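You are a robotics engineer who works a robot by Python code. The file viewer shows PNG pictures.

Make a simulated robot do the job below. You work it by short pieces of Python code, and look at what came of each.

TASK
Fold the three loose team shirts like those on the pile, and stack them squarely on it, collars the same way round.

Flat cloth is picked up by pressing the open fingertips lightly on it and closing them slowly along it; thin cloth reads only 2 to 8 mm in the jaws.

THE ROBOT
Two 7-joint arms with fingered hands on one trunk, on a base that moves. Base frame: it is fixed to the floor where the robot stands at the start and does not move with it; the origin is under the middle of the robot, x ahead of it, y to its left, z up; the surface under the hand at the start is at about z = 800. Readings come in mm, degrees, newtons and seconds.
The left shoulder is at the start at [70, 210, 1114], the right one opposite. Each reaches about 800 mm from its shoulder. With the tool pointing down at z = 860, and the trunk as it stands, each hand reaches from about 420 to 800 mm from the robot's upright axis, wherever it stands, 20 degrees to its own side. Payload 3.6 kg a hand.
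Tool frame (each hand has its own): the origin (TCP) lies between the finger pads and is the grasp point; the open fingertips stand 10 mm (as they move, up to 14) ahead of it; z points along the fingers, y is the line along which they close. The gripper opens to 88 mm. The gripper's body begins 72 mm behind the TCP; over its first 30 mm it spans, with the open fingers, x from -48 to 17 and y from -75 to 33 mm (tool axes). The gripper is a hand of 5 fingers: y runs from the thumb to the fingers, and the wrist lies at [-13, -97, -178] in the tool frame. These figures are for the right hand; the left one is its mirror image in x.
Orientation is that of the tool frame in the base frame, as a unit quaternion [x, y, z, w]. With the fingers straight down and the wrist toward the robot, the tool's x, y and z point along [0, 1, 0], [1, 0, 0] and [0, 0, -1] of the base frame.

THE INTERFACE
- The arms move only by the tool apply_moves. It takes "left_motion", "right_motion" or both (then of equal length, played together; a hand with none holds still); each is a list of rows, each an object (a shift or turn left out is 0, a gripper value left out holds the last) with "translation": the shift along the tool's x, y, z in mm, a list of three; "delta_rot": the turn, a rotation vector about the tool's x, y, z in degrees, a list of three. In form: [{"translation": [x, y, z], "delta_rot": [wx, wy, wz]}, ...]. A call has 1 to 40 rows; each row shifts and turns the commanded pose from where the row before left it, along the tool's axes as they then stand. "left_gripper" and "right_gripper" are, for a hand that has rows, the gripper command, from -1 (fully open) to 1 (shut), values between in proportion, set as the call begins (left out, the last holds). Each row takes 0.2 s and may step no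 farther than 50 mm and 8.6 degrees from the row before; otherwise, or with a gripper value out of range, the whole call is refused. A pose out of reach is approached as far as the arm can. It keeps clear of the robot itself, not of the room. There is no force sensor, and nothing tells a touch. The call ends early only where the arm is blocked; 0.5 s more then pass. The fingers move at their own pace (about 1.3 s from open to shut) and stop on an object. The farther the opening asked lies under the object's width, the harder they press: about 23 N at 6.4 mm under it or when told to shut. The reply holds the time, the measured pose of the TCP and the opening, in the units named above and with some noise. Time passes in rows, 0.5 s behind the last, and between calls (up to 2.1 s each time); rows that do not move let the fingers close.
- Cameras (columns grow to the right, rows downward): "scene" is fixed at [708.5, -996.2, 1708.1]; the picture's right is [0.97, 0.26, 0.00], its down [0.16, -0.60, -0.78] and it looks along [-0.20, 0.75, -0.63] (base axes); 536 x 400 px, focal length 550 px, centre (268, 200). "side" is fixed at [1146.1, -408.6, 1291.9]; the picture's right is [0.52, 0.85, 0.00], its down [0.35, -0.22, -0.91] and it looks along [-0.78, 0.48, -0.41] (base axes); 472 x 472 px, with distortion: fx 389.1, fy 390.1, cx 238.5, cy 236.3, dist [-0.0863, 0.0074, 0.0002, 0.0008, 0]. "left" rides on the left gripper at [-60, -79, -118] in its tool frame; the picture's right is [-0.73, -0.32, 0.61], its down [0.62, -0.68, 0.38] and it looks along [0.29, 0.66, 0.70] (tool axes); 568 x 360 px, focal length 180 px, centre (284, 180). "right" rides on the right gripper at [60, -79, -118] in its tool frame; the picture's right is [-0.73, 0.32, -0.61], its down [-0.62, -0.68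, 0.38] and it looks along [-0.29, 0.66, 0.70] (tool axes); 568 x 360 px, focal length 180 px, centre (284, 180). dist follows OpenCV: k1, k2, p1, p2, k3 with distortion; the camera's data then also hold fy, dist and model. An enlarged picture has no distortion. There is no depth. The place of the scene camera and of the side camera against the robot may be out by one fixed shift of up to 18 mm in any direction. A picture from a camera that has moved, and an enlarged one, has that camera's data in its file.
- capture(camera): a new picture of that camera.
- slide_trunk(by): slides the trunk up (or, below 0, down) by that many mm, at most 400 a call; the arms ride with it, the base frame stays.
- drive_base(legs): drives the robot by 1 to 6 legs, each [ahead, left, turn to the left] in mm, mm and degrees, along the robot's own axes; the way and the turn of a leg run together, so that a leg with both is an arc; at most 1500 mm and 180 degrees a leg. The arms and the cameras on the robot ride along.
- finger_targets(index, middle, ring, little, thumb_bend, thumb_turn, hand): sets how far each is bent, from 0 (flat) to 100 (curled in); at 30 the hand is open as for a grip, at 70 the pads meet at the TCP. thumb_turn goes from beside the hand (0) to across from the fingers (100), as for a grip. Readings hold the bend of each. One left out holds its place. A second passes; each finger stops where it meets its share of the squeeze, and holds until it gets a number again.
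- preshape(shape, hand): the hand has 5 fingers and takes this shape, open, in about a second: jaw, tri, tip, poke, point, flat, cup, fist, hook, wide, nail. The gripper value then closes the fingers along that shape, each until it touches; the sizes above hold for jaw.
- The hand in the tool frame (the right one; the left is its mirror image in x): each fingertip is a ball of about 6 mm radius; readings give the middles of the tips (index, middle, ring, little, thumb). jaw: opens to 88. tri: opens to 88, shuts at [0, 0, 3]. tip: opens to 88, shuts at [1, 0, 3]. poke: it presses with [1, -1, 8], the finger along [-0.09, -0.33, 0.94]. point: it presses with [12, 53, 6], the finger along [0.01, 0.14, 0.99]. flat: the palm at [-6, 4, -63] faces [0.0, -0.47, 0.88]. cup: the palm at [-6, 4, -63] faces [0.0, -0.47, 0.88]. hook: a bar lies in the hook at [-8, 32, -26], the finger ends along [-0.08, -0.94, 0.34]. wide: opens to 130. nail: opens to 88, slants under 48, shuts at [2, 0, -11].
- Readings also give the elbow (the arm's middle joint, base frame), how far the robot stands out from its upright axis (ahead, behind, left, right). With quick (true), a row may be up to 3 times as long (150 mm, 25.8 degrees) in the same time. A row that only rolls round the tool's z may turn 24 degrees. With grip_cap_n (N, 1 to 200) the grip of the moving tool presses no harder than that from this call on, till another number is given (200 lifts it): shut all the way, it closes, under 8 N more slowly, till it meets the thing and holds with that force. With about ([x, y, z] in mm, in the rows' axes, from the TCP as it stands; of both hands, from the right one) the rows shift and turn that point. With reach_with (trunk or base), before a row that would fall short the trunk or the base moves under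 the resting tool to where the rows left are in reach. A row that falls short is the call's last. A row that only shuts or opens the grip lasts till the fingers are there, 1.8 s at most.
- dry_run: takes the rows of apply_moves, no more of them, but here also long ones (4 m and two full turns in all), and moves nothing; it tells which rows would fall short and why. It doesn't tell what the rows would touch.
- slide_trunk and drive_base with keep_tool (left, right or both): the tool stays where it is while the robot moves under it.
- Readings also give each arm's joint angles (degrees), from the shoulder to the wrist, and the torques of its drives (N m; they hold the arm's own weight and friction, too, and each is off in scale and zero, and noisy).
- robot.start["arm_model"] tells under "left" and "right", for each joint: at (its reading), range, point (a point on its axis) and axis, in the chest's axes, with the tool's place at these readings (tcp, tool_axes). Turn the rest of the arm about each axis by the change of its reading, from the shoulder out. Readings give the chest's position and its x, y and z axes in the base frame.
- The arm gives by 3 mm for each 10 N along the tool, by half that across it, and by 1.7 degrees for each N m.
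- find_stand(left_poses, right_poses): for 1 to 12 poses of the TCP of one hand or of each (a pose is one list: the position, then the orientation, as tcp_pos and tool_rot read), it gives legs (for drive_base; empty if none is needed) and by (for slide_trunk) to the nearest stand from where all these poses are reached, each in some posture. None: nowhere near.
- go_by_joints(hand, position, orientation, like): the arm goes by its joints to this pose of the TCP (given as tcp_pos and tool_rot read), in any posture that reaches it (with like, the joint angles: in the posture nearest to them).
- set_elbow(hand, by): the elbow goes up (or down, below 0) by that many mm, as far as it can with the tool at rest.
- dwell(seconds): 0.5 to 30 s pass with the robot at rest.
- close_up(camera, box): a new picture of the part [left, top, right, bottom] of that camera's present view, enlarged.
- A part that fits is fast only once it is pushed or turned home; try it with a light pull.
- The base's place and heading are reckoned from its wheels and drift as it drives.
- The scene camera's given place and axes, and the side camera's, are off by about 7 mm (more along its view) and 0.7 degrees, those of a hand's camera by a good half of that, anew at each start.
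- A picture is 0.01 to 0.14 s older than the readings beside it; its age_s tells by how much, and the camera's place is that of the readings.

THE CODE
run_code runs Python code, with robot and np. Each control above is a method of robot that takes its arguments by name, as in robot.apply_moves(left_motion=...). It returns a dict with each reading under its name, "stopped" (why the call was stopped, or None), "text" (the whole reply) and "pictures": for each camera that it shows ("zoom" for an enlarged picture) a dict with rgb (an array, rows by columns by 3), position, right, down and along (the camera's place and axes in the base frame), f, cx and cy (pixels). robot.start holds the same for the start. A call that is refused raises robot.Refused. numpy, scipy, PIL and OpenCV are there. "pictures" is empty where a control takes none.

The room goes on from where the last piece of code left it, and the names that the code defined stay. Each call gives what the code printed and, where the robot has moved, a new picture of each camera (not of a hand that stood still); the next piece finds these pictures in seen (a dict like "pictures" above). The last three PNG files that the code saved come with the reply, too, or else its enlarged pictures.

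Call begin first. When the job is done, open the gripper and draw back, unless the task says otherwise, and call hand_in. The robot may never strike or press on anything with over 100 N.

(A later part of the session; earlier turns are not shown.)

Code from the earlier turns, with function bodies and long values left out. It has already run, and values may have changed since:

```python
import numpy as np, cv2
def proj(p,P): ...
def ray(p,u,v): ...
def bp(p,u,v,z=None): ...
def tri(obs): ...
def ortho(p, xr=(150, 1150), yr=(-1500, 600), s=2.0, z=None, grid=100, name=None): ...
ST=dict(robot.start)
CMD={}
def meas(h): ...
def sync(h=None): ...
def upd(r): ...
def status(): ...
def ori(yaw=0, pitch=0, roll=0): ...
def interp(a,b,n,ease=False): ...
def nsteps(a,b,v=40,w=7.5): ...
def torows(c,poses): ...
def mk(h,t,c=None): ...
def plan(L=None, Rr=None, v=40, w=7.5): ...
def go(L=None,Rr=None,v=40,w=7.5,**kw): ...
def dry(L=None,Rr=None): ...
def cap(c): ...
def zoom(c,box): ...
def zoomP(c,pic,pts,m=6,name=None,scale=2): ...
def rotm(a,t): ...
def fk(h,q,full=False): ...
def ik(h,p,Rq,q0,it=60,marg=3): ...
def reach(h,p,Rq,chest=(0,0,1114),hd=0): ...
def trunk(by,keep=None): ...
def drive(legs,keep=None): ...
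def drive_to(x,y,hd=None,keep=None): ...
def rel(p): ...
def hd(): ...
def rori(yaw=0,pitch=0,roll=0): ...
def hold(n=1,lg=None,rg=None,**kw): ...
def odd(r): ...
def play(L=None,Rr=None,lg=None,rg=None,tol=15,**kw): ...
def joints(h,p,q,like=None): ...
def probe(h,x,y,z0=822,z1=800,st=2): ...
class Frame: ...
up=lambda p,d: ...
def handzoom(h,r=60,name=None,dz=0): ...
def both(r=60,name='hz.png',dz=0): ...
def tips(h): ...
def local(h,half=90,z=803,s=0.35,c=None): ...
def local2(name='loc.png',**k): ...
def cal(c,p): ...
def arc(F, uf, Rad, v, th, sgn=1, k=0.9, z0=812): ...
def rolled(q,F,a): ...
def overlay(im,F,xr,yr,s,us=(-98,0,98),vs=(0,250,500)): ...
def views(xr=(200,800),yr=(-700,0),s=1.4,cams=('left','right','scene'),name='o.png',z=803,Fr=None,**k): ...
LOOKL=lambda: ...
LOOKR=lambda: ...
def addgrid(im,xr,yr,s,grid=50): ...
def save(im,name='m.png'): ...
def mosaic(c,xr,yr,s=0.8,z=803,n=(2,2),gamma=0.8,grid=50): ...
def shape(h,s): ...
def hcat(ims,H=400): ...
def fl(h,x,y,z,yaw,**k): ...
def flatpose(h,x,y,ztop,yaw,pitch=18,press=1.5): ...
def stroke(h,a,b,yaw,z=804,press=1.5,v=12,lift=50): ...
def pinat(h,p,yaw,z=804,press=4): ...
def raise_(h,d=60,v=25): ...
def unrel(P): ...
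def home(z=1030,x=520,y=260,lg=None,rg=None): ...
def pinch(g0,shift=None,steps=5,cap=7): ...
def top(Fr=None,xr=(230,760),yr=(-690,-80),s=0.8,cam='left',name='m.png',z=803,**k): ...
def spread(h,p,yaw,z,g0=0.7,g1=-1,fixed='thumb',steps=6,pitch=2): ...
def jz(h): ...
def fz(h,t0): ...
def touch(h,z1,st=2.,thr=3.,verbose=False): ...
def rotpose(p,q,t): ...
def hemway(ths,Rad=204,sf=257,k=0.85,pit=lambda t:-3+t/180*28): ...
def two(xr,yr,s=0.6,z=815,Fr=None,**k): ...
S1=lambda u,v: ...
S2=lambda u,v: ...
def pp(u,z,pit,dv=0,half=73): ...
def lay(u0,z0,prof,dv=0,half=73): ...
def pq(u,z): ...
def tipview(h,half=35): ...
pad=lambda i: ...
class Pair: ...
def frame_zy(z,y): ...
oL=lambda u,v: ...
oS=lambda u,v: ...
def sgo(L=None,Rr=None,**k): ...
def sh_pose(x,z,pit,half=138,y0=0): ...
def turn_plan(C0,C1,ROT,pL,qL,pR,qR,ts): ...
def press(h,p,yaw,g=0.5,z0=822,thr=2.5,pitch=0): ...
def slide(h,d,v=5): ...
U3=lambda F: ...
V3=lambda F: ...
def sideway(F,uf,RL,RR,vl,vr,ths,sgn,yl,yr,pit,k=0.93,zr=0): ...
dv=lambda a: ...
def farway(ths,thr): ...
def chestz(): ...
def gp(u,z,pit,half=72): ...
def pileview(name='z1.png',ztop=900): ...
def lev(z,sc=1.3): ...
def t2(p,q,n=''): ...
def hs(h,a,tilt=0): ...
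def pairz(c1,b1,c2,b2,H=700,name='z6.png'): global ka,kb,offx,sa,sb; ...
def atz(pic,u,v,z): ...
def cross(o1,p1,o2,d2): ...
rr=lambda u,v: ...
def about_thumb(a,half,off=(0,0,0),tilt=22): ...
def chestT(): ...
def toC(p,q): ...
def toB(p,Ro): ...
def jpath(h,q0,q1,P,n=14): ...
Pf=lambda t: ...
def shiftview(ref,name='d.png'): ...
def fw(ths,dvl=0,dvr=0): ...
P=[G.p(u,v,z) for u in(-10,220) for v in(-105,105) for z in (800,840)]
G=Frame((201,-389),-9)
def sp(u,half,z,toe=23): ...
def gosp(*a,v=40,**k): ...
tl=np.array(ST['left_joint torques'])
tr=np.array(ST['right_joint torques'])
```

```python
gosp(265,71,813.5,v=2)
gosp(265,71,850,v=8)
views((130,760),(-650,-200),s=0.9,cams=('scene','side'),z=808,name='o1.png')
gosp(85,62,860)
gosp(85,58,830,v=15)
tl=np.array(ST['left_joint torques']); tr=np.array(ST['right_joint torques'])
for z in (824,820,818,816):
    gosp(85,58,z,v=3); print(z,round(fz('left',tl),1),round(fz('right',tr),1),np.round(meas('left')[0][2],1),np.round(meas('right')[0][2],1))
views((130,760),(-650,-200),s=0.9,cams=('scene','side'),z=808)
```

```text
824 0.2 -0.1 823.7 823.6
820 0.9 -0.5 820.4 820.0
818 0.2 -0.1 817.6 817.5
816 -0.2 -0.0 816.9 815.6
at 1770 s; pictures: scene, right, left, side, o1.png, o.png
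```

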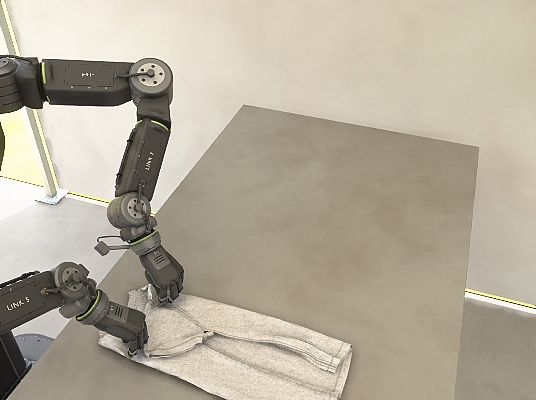

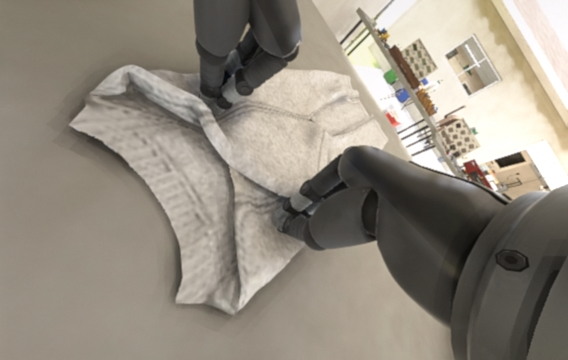

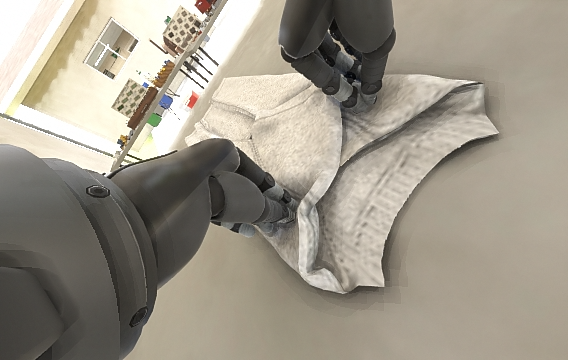

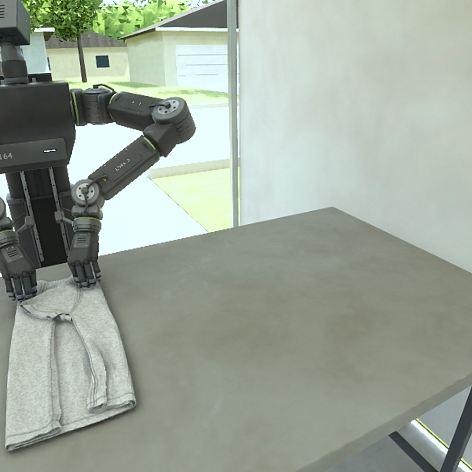

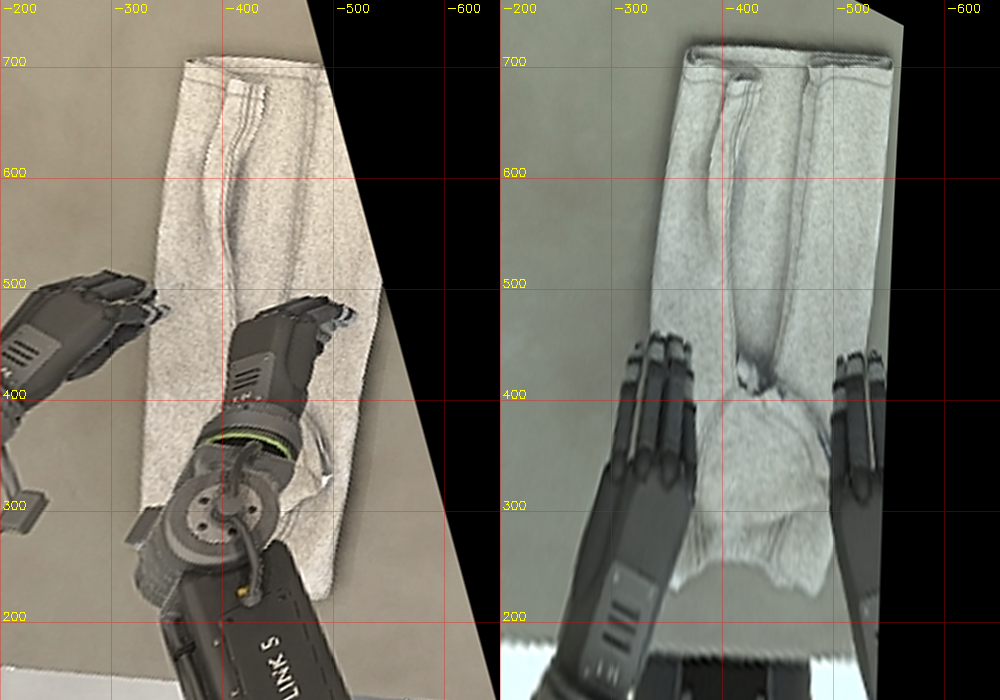

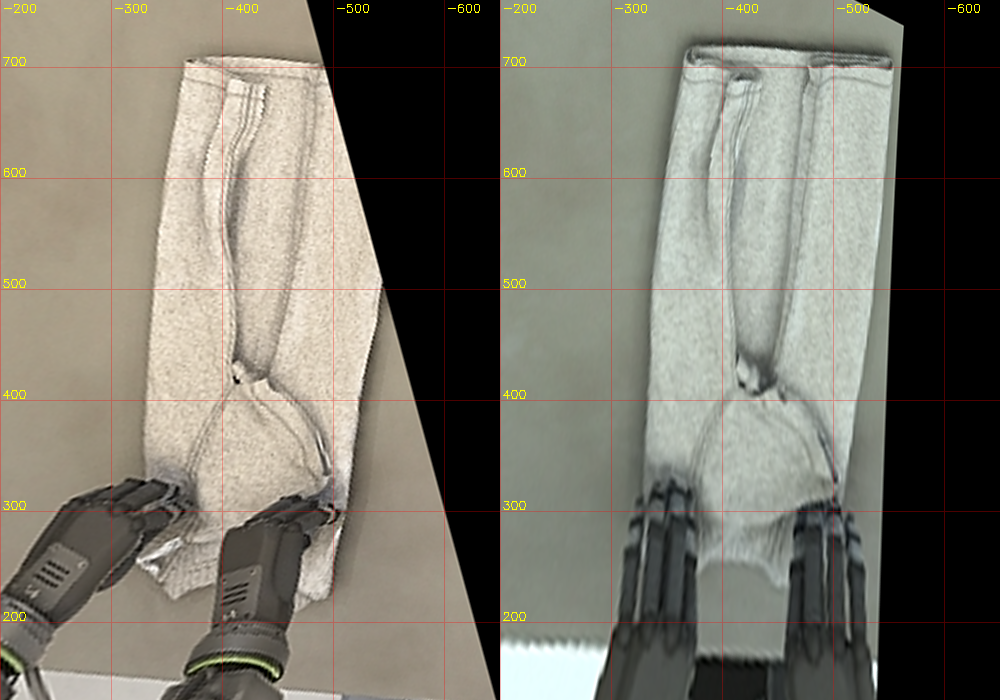

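```python
gosp(85,58,815,v=2)
gosp(85,68,815,v=2)
gosp(85,68,860,v=8)
sgo(L=[(G.p(100,-180,1050),ori(-8))],Rr=[(G.p(100,180,1050),ori(-8))],lg=0.2,rg=0.2,grip_cap_n=200)
drive([[-60,0,0]])
two((140,760),(-620,-240),s=0.65,z=810,Fr=G,us=(0,250,490),vs=(-98,0,98))
```

```text
at 1778 s; pictures: scene, right, left, side, m.png
```

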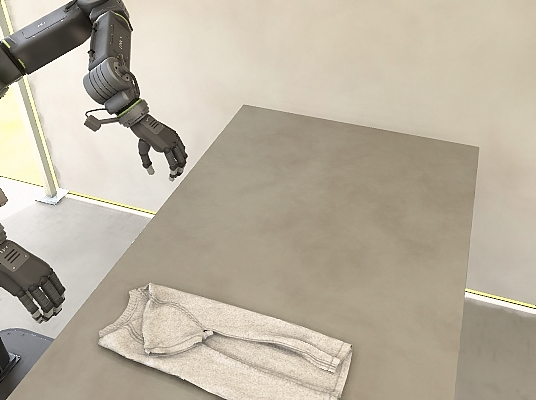

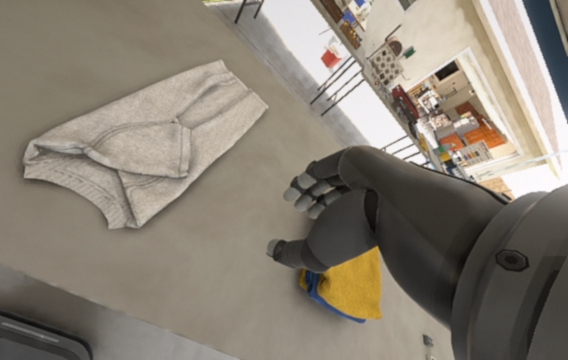

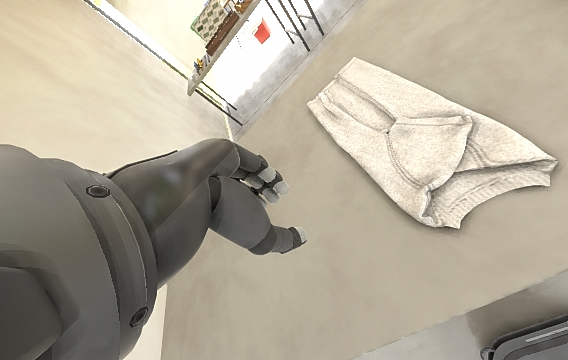

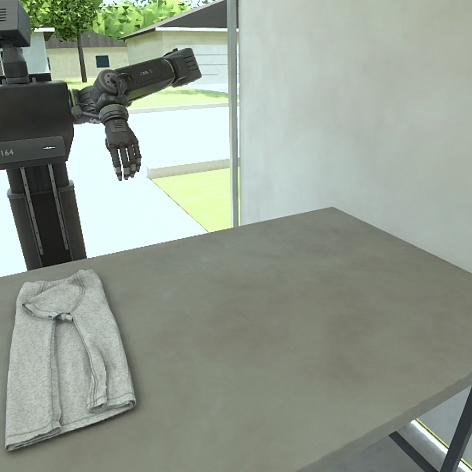

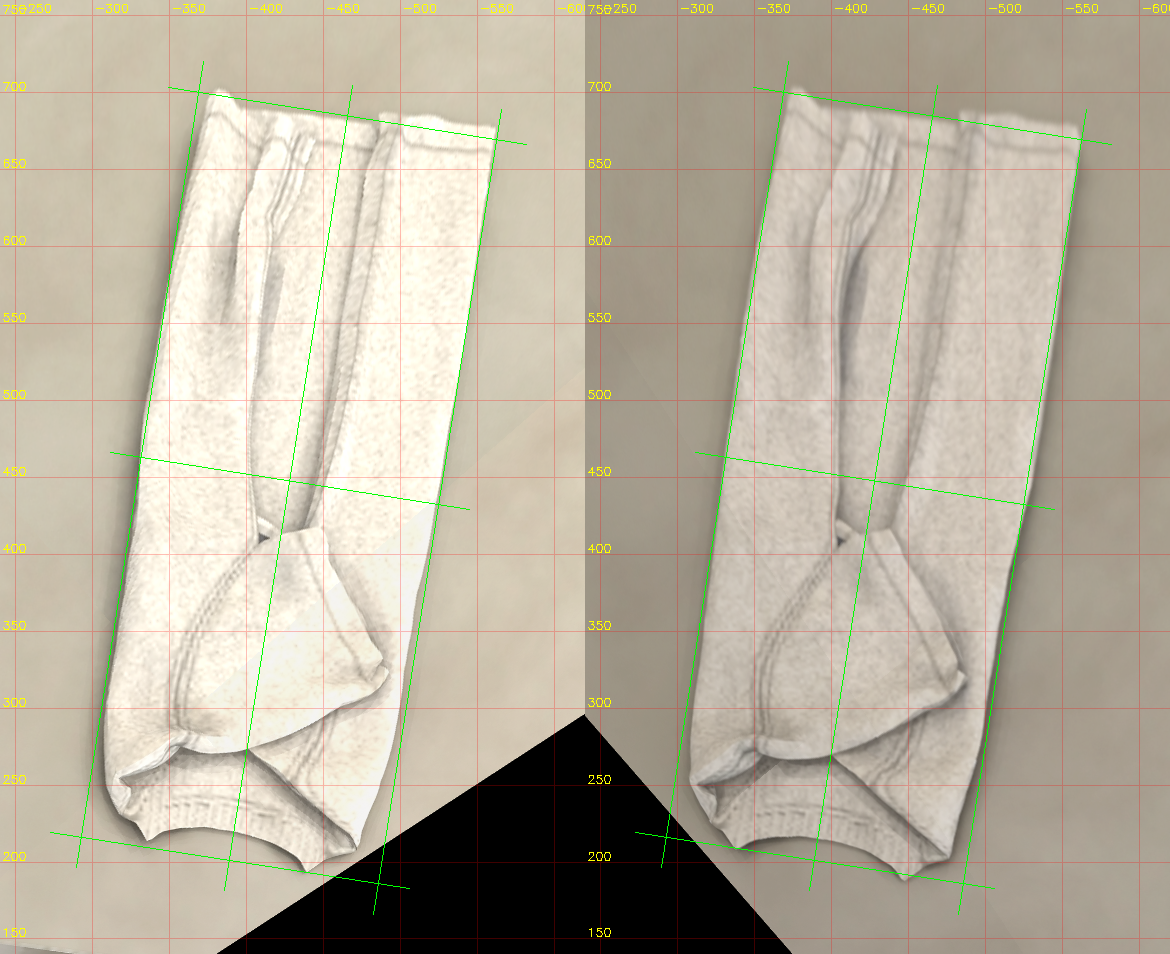

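```python
G=Frame((201,-391),-9)
drive_to(-54,-350)
trunk(1135-chestz())
vl,vr=-70,72
sgo(L=[(G.p(400,-120,950),ori(G.ang-10,-3)),(G.p(477,vl,865),ori(G.ang-15,-3))],Rr=[(G.p(400,120,950),ori(G.ang+10,-3)),(G.p(479,vr,865),ori(G.ang+15,-3))],lg=0.15,rg=0.15)
status()
local2(z=806)
```

```text
left [ 683.8 -397.9  867. ] err [ 0.7 -1.4  2. ] rot err 0.3 gap 36.5 J [86.9, 4.5, -106.9, 33.3, 93.1, -44.8, 17.2]
right [ 663.9 -536.6  862. ] err [ 1.1  0.4 -3. ] rot err 0.3 gap 36.6 J [85.3, 7.2, -101.5, 35.2, 86.5, -46.4, 18.7]
t 1784.3 base [-45.0, -354.7, -8.6] chest [-38.9, -354.5, 1130.7]
at 1784 s; pictures: scene, right, left, side, loc.png
```

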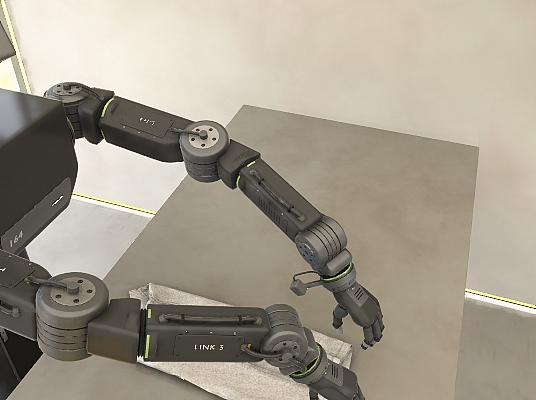

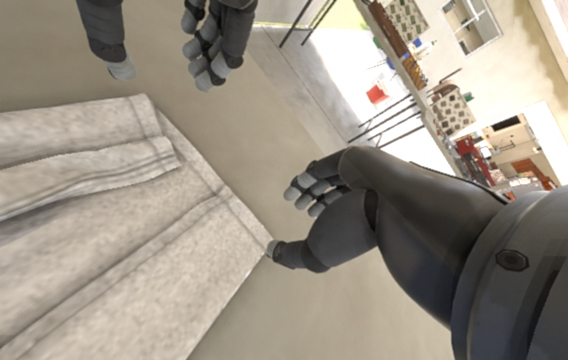

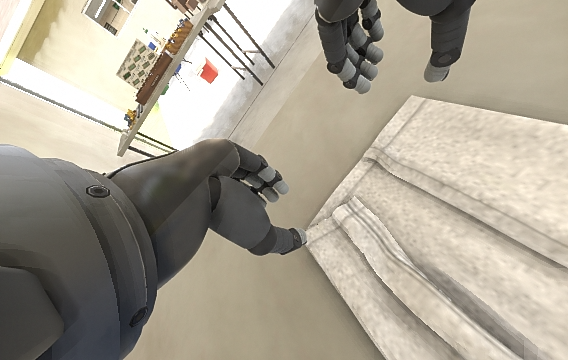

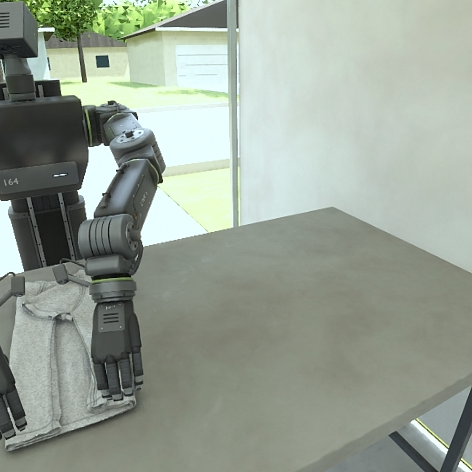

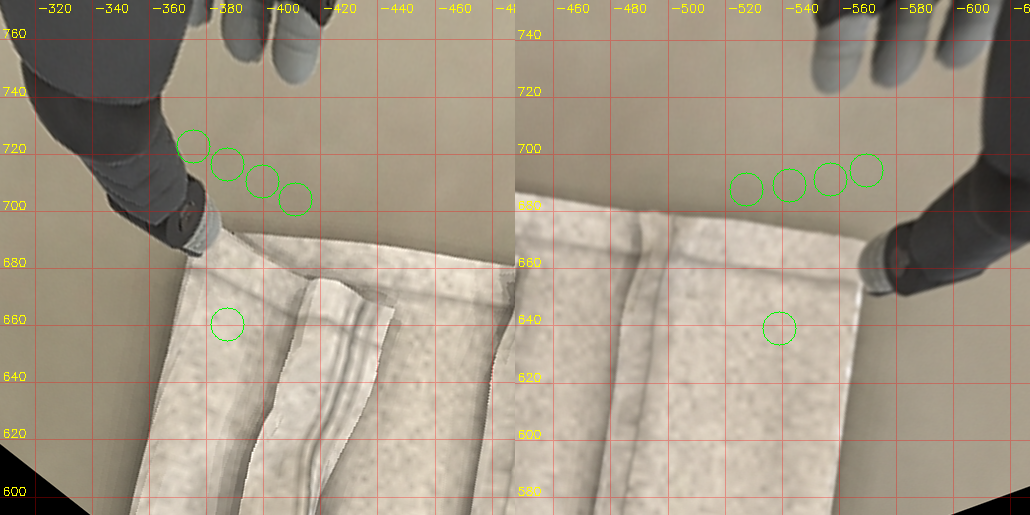

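```python
vl,vr=-67,72
ul,ur=473,478
sgo(L=[G.p(ul,vl,830),G.p(ul,vl,815)],Rr=[G.p(ur,vr,830),G.p(ur,vr,815)],v=10)
sgo(L=[G.p(ul,vl,809)],Rr=[G.p(ur,vr,809)],v=2)
status()
local2(z=806,name='loc1.png')
pinch({'left':0.15,'right':0.15},{'left':-16*dv(G.ang-15),'right':-16*dv(G.ang+15)},steps=5,cap=10)
print(G.uv(CMD['left'][0]),G.uv(CMD['right'][0]))
sgo(L=[CMD['left'][0]+[-1,0,25]],Rr=[CMD['right'][0]+[-1,0,25]],v=6)
status()
both(70)
```

```text
left [ 678.1 -398.   811.9] err [-0.6  0.8  2.9] rot err 0.3 gap 36.7 J [80.0, 1.4, -105.4, 26.4, 91.6, -40.6, 14.0]
right [ 661.9 -537.7  810.8] err [ 0.  -0.8  1.8] rot err 0.3 gap 37.7 J [78.6, 2.7, -99.1, 25.3, 86.4, -42.2, 12.8]
t 1787.7 base [-45.0, -354.7, -8.6] chest [-43.2, -353.7, 1129.3]
{'left': 7.9, 'right': 8.1}
[457.54518678 -71.14110472] [462.54518678  76.14110472]
left [ 663.5 -392.3  833. ] err [ 0.5  0.  -1. ] rot err 0.2 gap 7.9 J [86.0, 9.8, -110.3, 45.5, 86.1, -40.7, 28.2]
right [ 645.2 -539.6  832. ] err [ 0.3 -1.  -2. ] rot err 0.4 gap 4.9 J [84.5, 11.9, -106.3, 45.7, 82.5, -42.3, 27.9]
t 1795.3 base [-45.0, -354.7, -8.6] chest [-40.8, -353.0, 1131.5]
at 1795 s; pictures: scene, right, left, side, loc1.png, hz.png
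```

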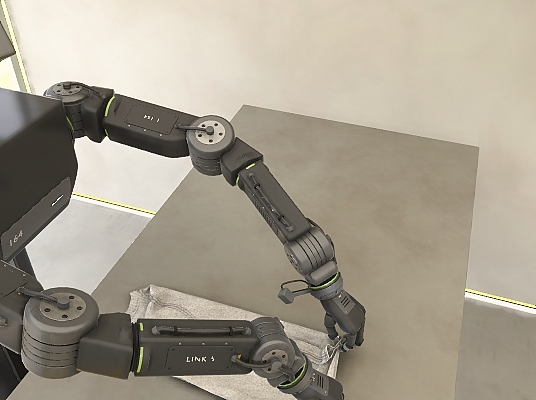

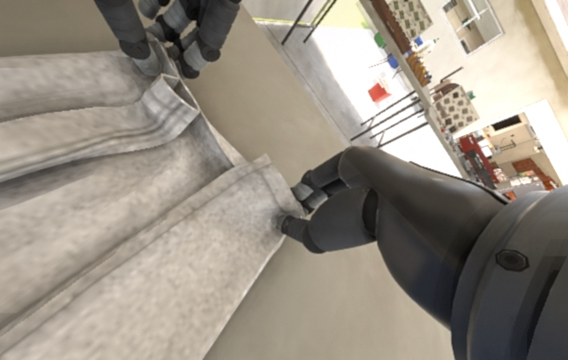

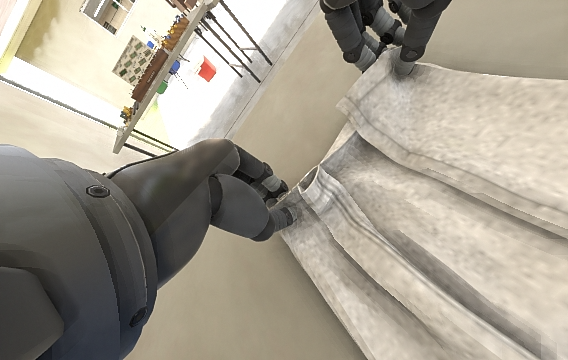

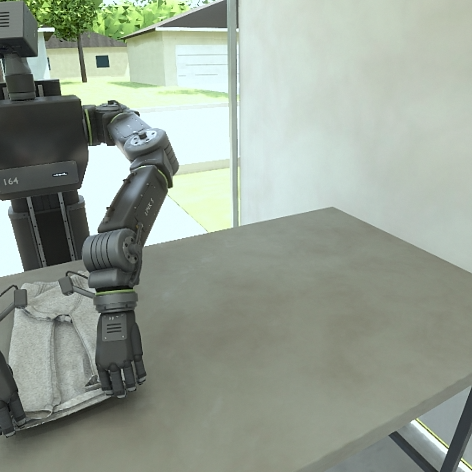

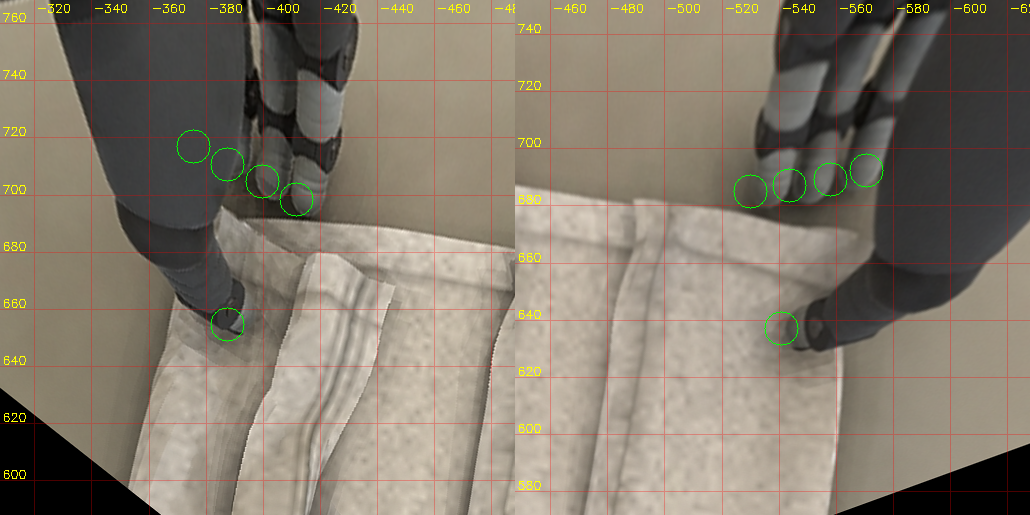

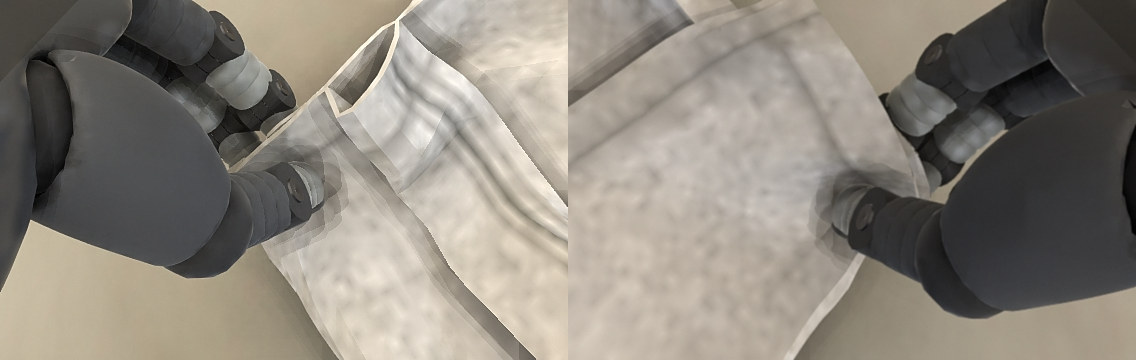

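```python
P=[G.p(u,v,z) for u in(440,520) for v in(-110,110) for z in (800,870)]
a=zoomP('side',cap('side'),P,m=2)['rgb']
P=[G.p(u,v,z) for u in(420,500) for v in(0,110) for z in (800,860)]
b=zoomP('left',cap('left'),P,m=2)['rgb']
save(hcat([a,b],600),'z1.png')
```

```text
at 1795 s; pictures: z1.png
```

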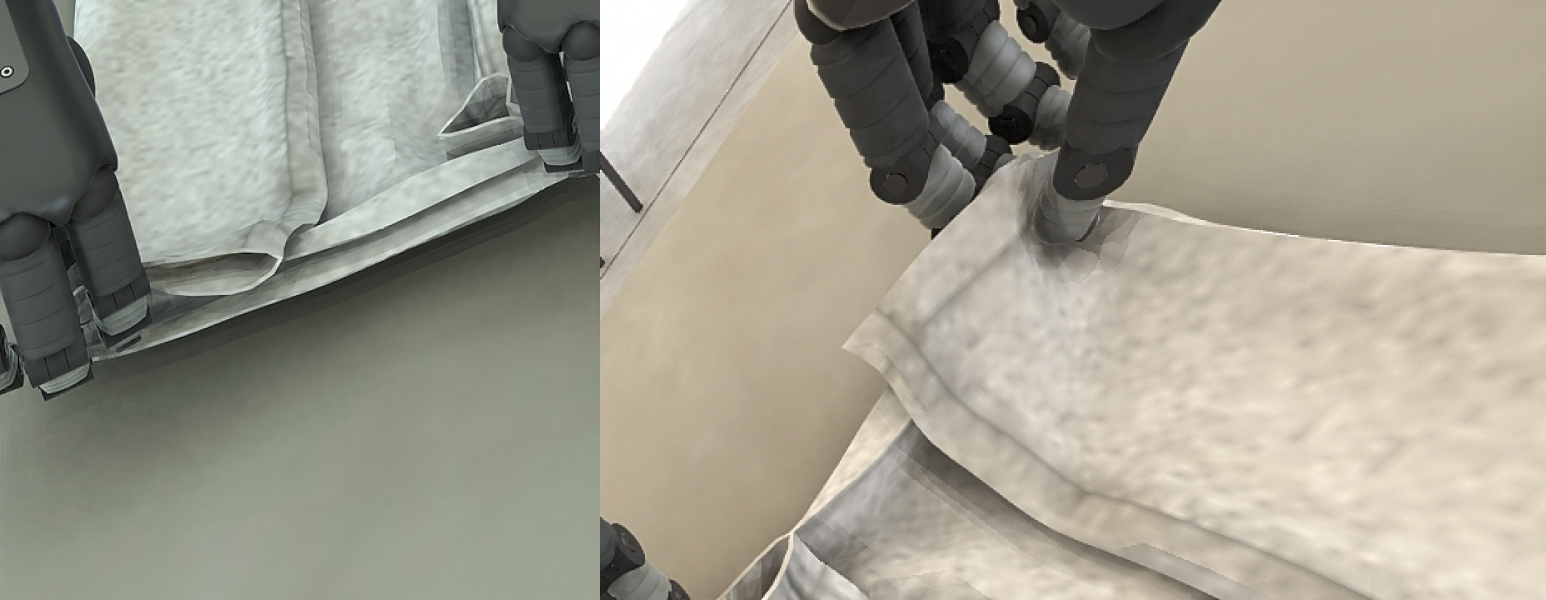

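```python
pl=CMD['left'][0].copy(); pr=CMD['right'][0].copy()
sgo(L=[[pl[0],pl[1],816]],Rr=[[pr[0]+2,pr[1],813]],v=5)
hold(3,rg=0.05)
sgo(Rr=[G.p(478,vr,818),G.p(482,vr,835)],v=6)
hold(2,rg=0.05)
status()
im=local('right',z=806); 
P=[G.p(u,v,z) for u in(440,520) for v in(-110,110) for z in (800,870)]
a=zoomP('side',cap('side'),P,m=2)['rgb']
save(hcat([im,a],560),'z1.png')
```

```text
left [ 663.9 -392.3  815.7] err [ 0.9  0.  -0.3] rot err 0.2 gap 7.9 J [83.6, 8.0, -111.4, 41.7, 87.5, -38.5, 26.4]
right [ 664.8 -538.2  832.8] err [-1.  -0.7 -2.2] rot err 0.2 gap 41.6 J [80.9, 3.9, -100.5, 27.7, 87.5, -43.5, 14.0]
t 1801.7 base [-45.0, -354.7, -8.6] chest [-41.9, -354.6, 1136.0]
at 1802 s; pictures: scene, right, left, side, z1.png
```

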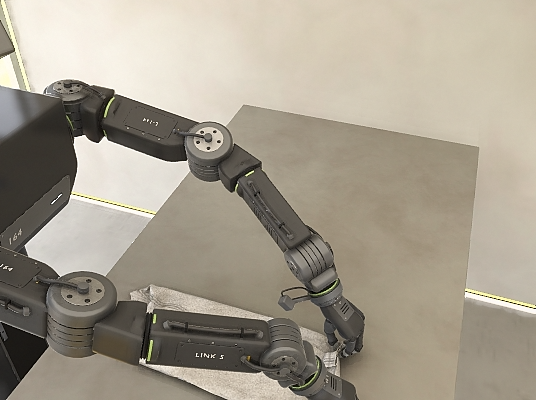

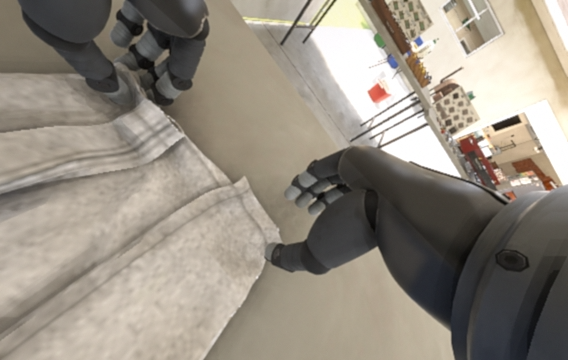

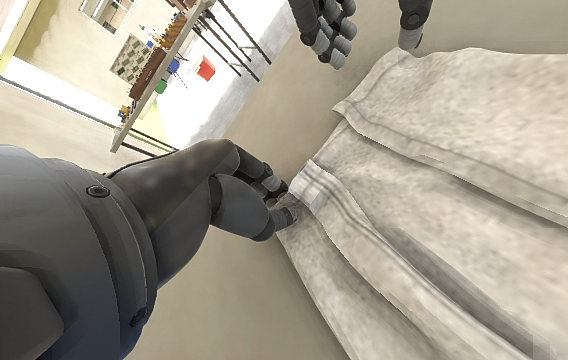

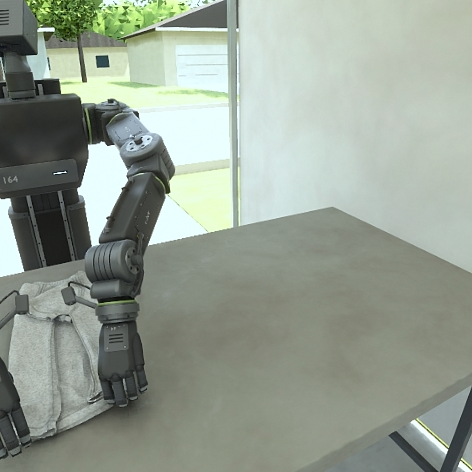

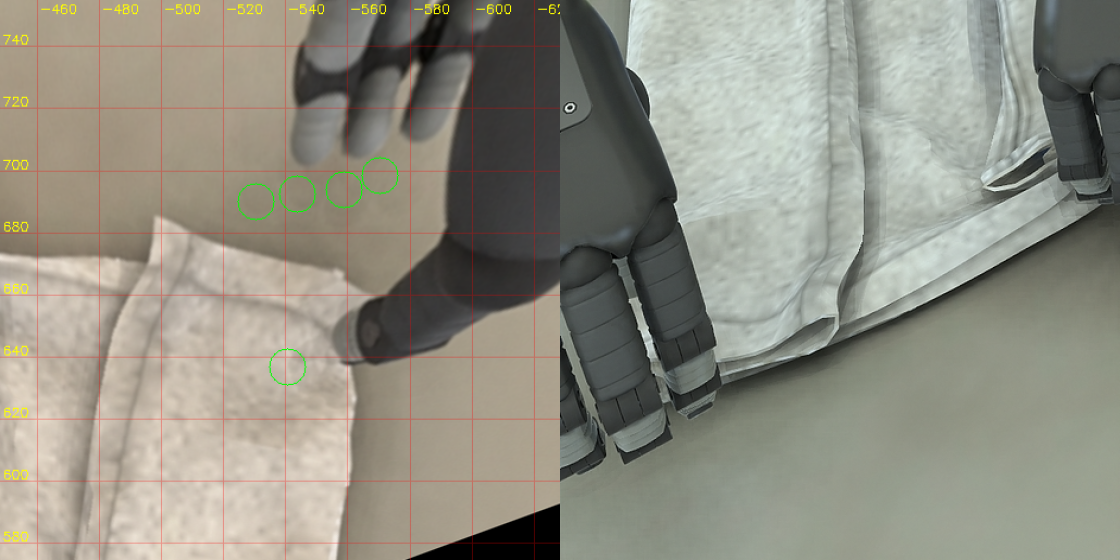

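```python
vr=68
sgo(Rr=[G.p(469,vr,835),G.p(469,vr,815)],v=8)
sgo(Rr=[G.p(469,vr,808.5)],v=2)
im=local('right',z=806)
pinch({'right':0.05},{'right':-18*dv(G.ang+15)},steps=6,cap=11)
print(G.uv(CMD['left'][0]),G.uv(CMD['right'][0]))
sgo(L=[[pl[0],pl[1],840]],Rr=[CMD['right'][0]+[-1,0,31]],v=6)
status()
P=[G.p(u,v,z) for u in(440,520) for v in(-110,110) for z in (800,870)]
a=zoomP('side',cap('side'),P,m=2)['rgb']
P=[G.p(u,v,z) for u in(420,500) for v in(0,110) for z in (800,860)]
b=zoomP('left',cap('left'),P,m=2)['rgb']
save(hcat([im,a,b],520),'z1.png')
```

```text
{'right': 9.3}
[456.55749844 -70.98467026] [451.61333513  72.65874281]
left [ 664.3 -392.5  840.3] err [ 1.3 -0.2  0.3] rot err 0.3 gap 7.9 J [86.9, 9.9, -110.8, 45.9, 86.9, -41.0, 28.3]
right [ 634.5 -534.3  838.4] err [-0.2 -0.9 -1.1] rot err 0.2 gap 9.2 J [86.2, 14.4, -107.3, 52.4, 79.5, -43.0, 33.5]
t 1812.7 base [-45.0, -354.7, -8.6] chest [-40.0, -354.1, 1131.8]
at 1813 s; pictures: scene, right, left, side, z1.png
```

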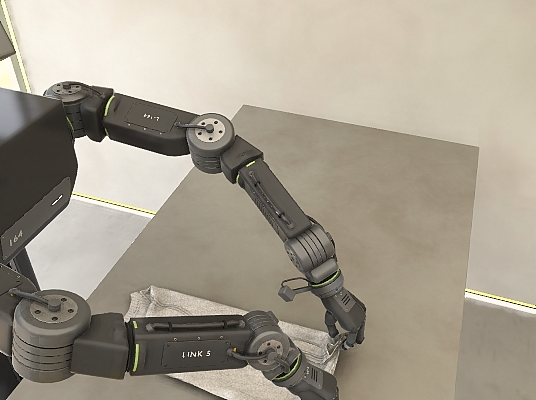

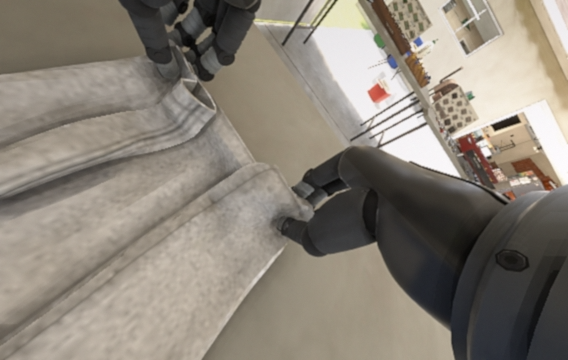

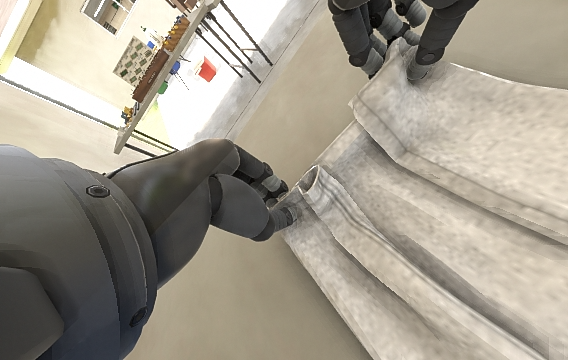

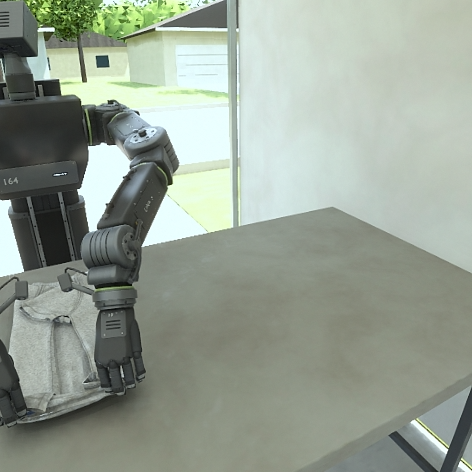

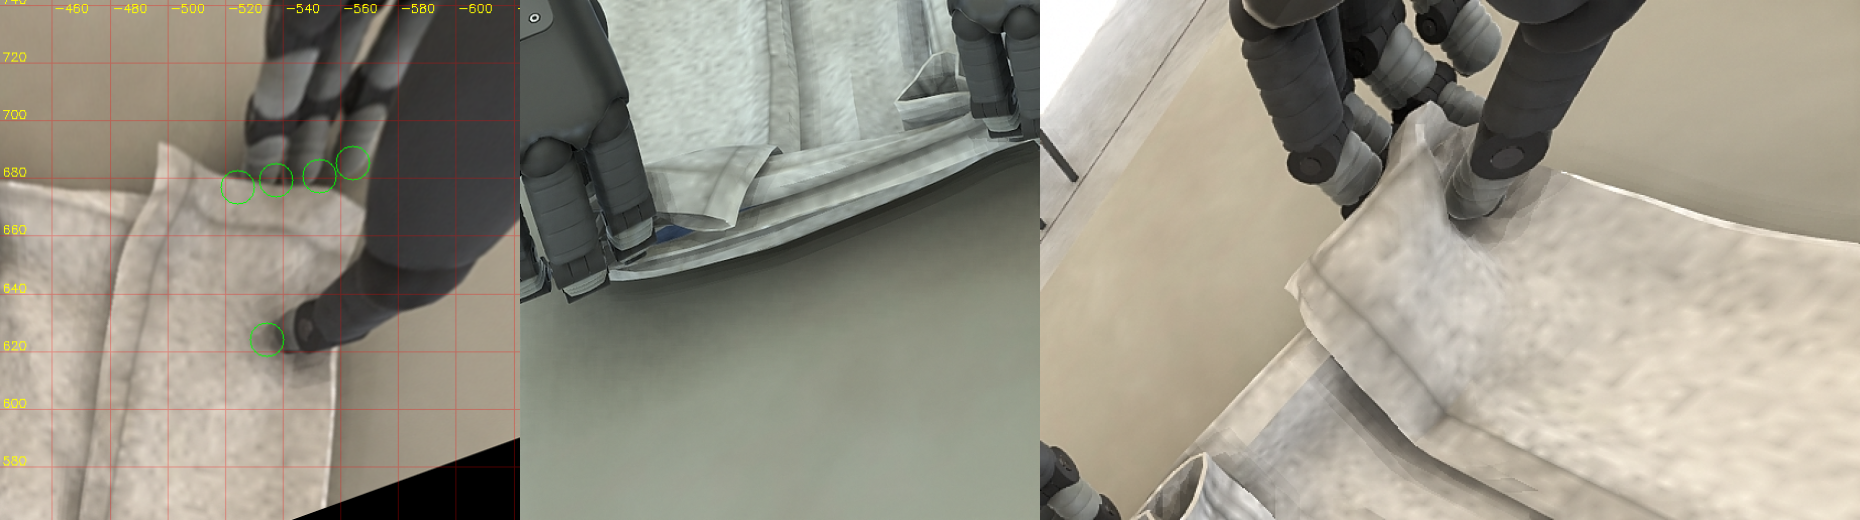

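```python
vl,vr=-71,73
def hw(ths,RadL=203,RadR=198,sf=253,k=0.85,pit=lambda t:-3+t/180*28):
    return ([(arc(G,sf,RadL,vl,t,sgn=-1,k=k,z0=812),ori(G.ang-15,pit(t))) for t in ths],[(arc(G,sf,RadR,vr,t,sgn=-1,k=k,z0=812),ori(G.ang+15,pit(t))) for t in ths])
L,Rr=hw([20,32,44,56,68,80])
sgo(L=L,Rr=Rr,v=16)
status()
P=[G.p(u,v,z) for u in(200,450) for v in(-110,110) for z in (800,1000)]
a=zoomP('side',cap('side'),P,m=2)['rgb']
save(hcat([a],600),'z1.png')
```

```text
left [ 496.1 -366.4  982.9] err [-0.7 -0.4  1. ] rot err 0.2 gap 7.9 J [114.3, 36.6, -116.4, 117.1, 53.5, -54.6, 82.1]
right [ 472.3 -508.8  976. ] err [-1.1 -0.7 -1.7] rot err 0.4 gap 9.1 J [106.1, 41.1, -107.7, 118.5, 51.3, -60.5, 77.8]
t 1817.7 base [-45.0, -354.7, -8.6] chest [-43.5, -352.5, 1132.5]
at 1818 s; pictures: scene, right, left, side, z1.png
```

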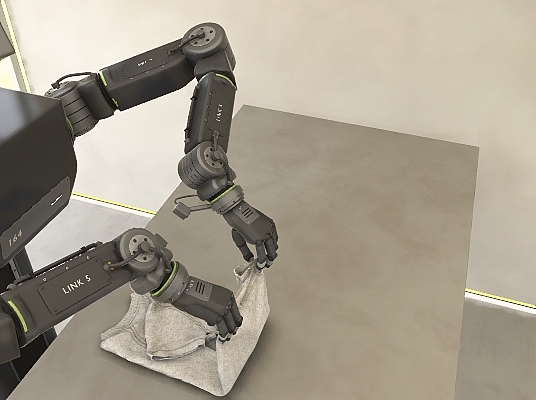

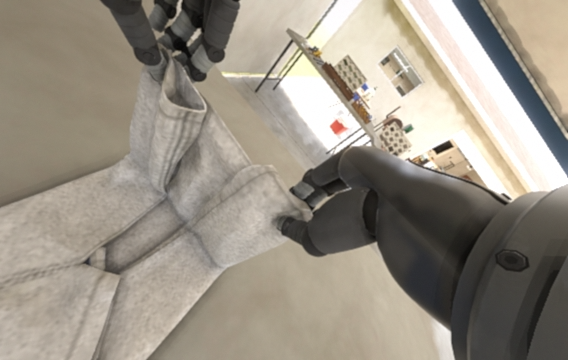

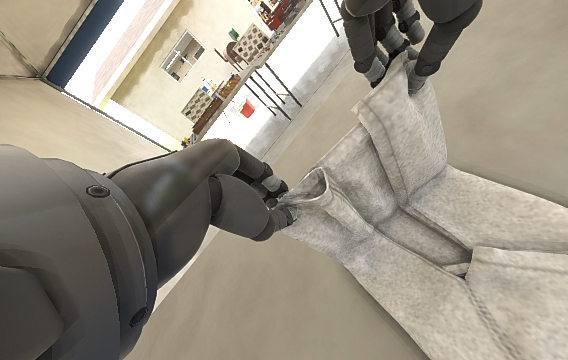

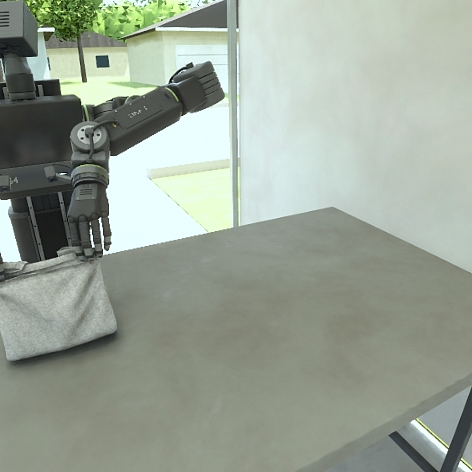

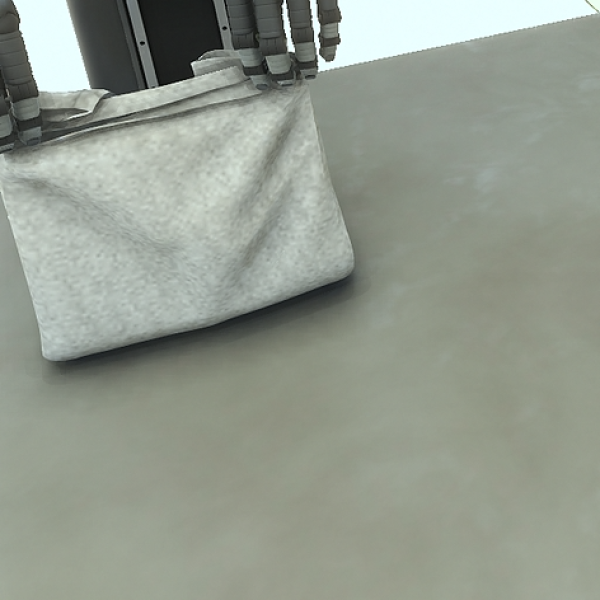

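```python
drive([[-230,0,0]],keep='both')
L,Rr=hw([95,110,125,140,153,163])
sgo(L=L,Rr=Rr,v=16)
status()
views((130,560),(-600,-230),s=0.7,cams=('scene','side'),z=815,Fr=G,us=(0,250),vs=(-98,0,98))
```

```text
left [ 269.2 -331.5  863.1] err [-1.1 -1.4  0.7] rot err 0.3 gap 7.9 J [88.0, 38.7, -116.1, 116.0, 8.0, -57.6, 100.4]
right [ 250.3 -472.6  861. ] err [-2.1  0.5 -0.2] rot err 0.4 gap 9.1 J [81.9, 40.1, -109.0, 115.6, 8.4, -59.3, 94.8]
t 1828.3 base [-284.9, -317.5, -8.4] chest [-278.4, -320.6, 1134.9]
at 1828 s; pictures: scene, right, left, side, o.png
```

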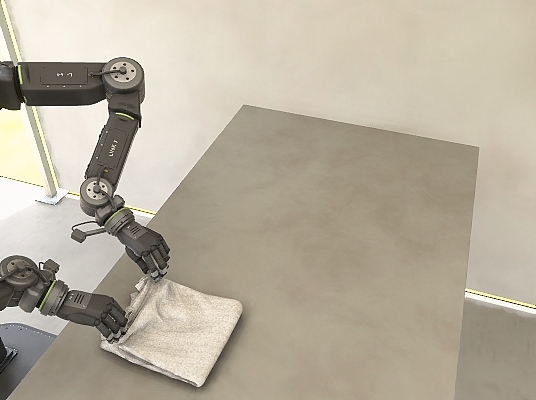

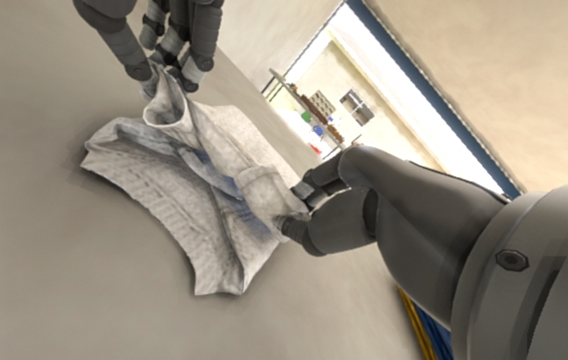

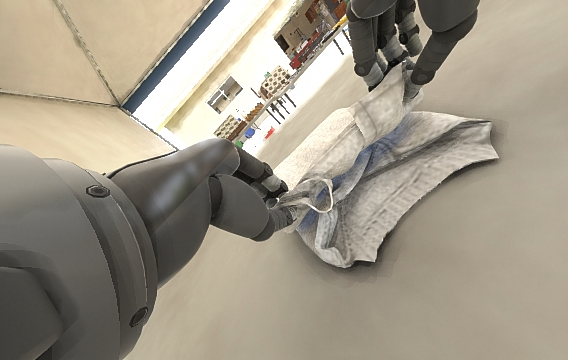

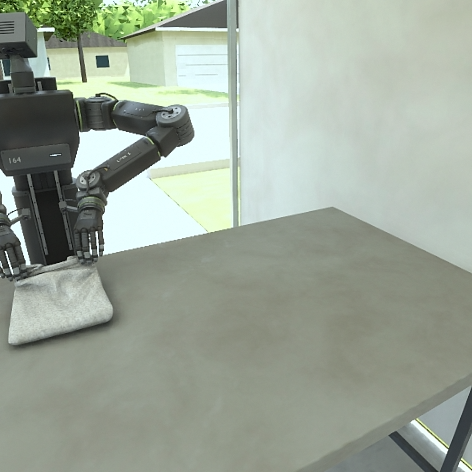

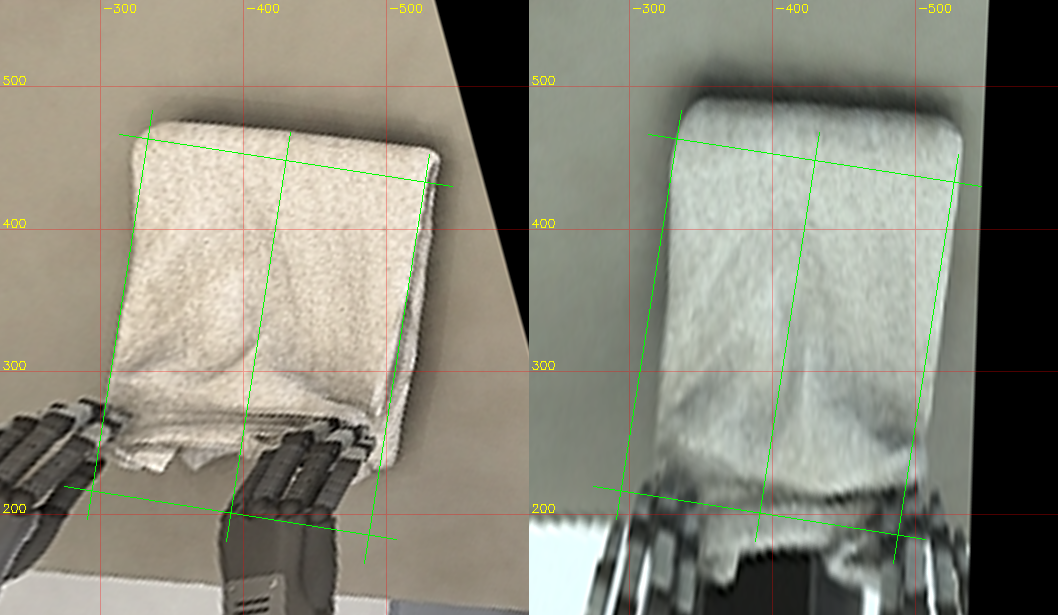

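```python
L,Rr=hw([169,173])
sgo(L=L,Rr=Rr,v=8)
print(G.uv(CMD['left'][0]),CMD['left'][0][2],G.uv(CMD['right'][0]))
hold(2,lg=0.65,rg=0.65); hold(3,lg=0.3,rg=0.3)
sgo(L=[(G.p(30,vl,833),ori(G.ang-15,15)),(G.p(-12,vl,830),ori(G.ang-15,8))],Rr=[(G.p(32,vr,833),ori(G.ang+15,15)),(G.p(-10,vr,830),ori(G.ang+15,8))],v=8)
status()
both(80)
views((130,560),(-600,-230),s=0.7,cams=('scene','side'),z=815,Fr=G,us=(0,250),vs=(-98,0,98))
```

```text
[ 51.51313122 -71.        ] 833.0285552045582 [56.47586198 73.        ]
left [ 200.1 -318.7  828.6] err [-0.2  0.3 -1.4] rot err 0.2 gap 31.1 J [90.4, 37.7, -119.6, 123.3, 22.4, -62.0, 97.4]
right [ 177.9 -461.5  829. ] err [-1.8  0.  -1. ] rot err 0.3 gap 28.3 J [83.9, 39.6, -112.2, 123.1, 22.7, -65.2, 92.2]
t 1835.4 base [-284.9, -317.5, -8.4] chest [-279.1, -320.4, 1134.0]
at 1835 s; pictures: scene, right, left, side, hz.png, o.png
```

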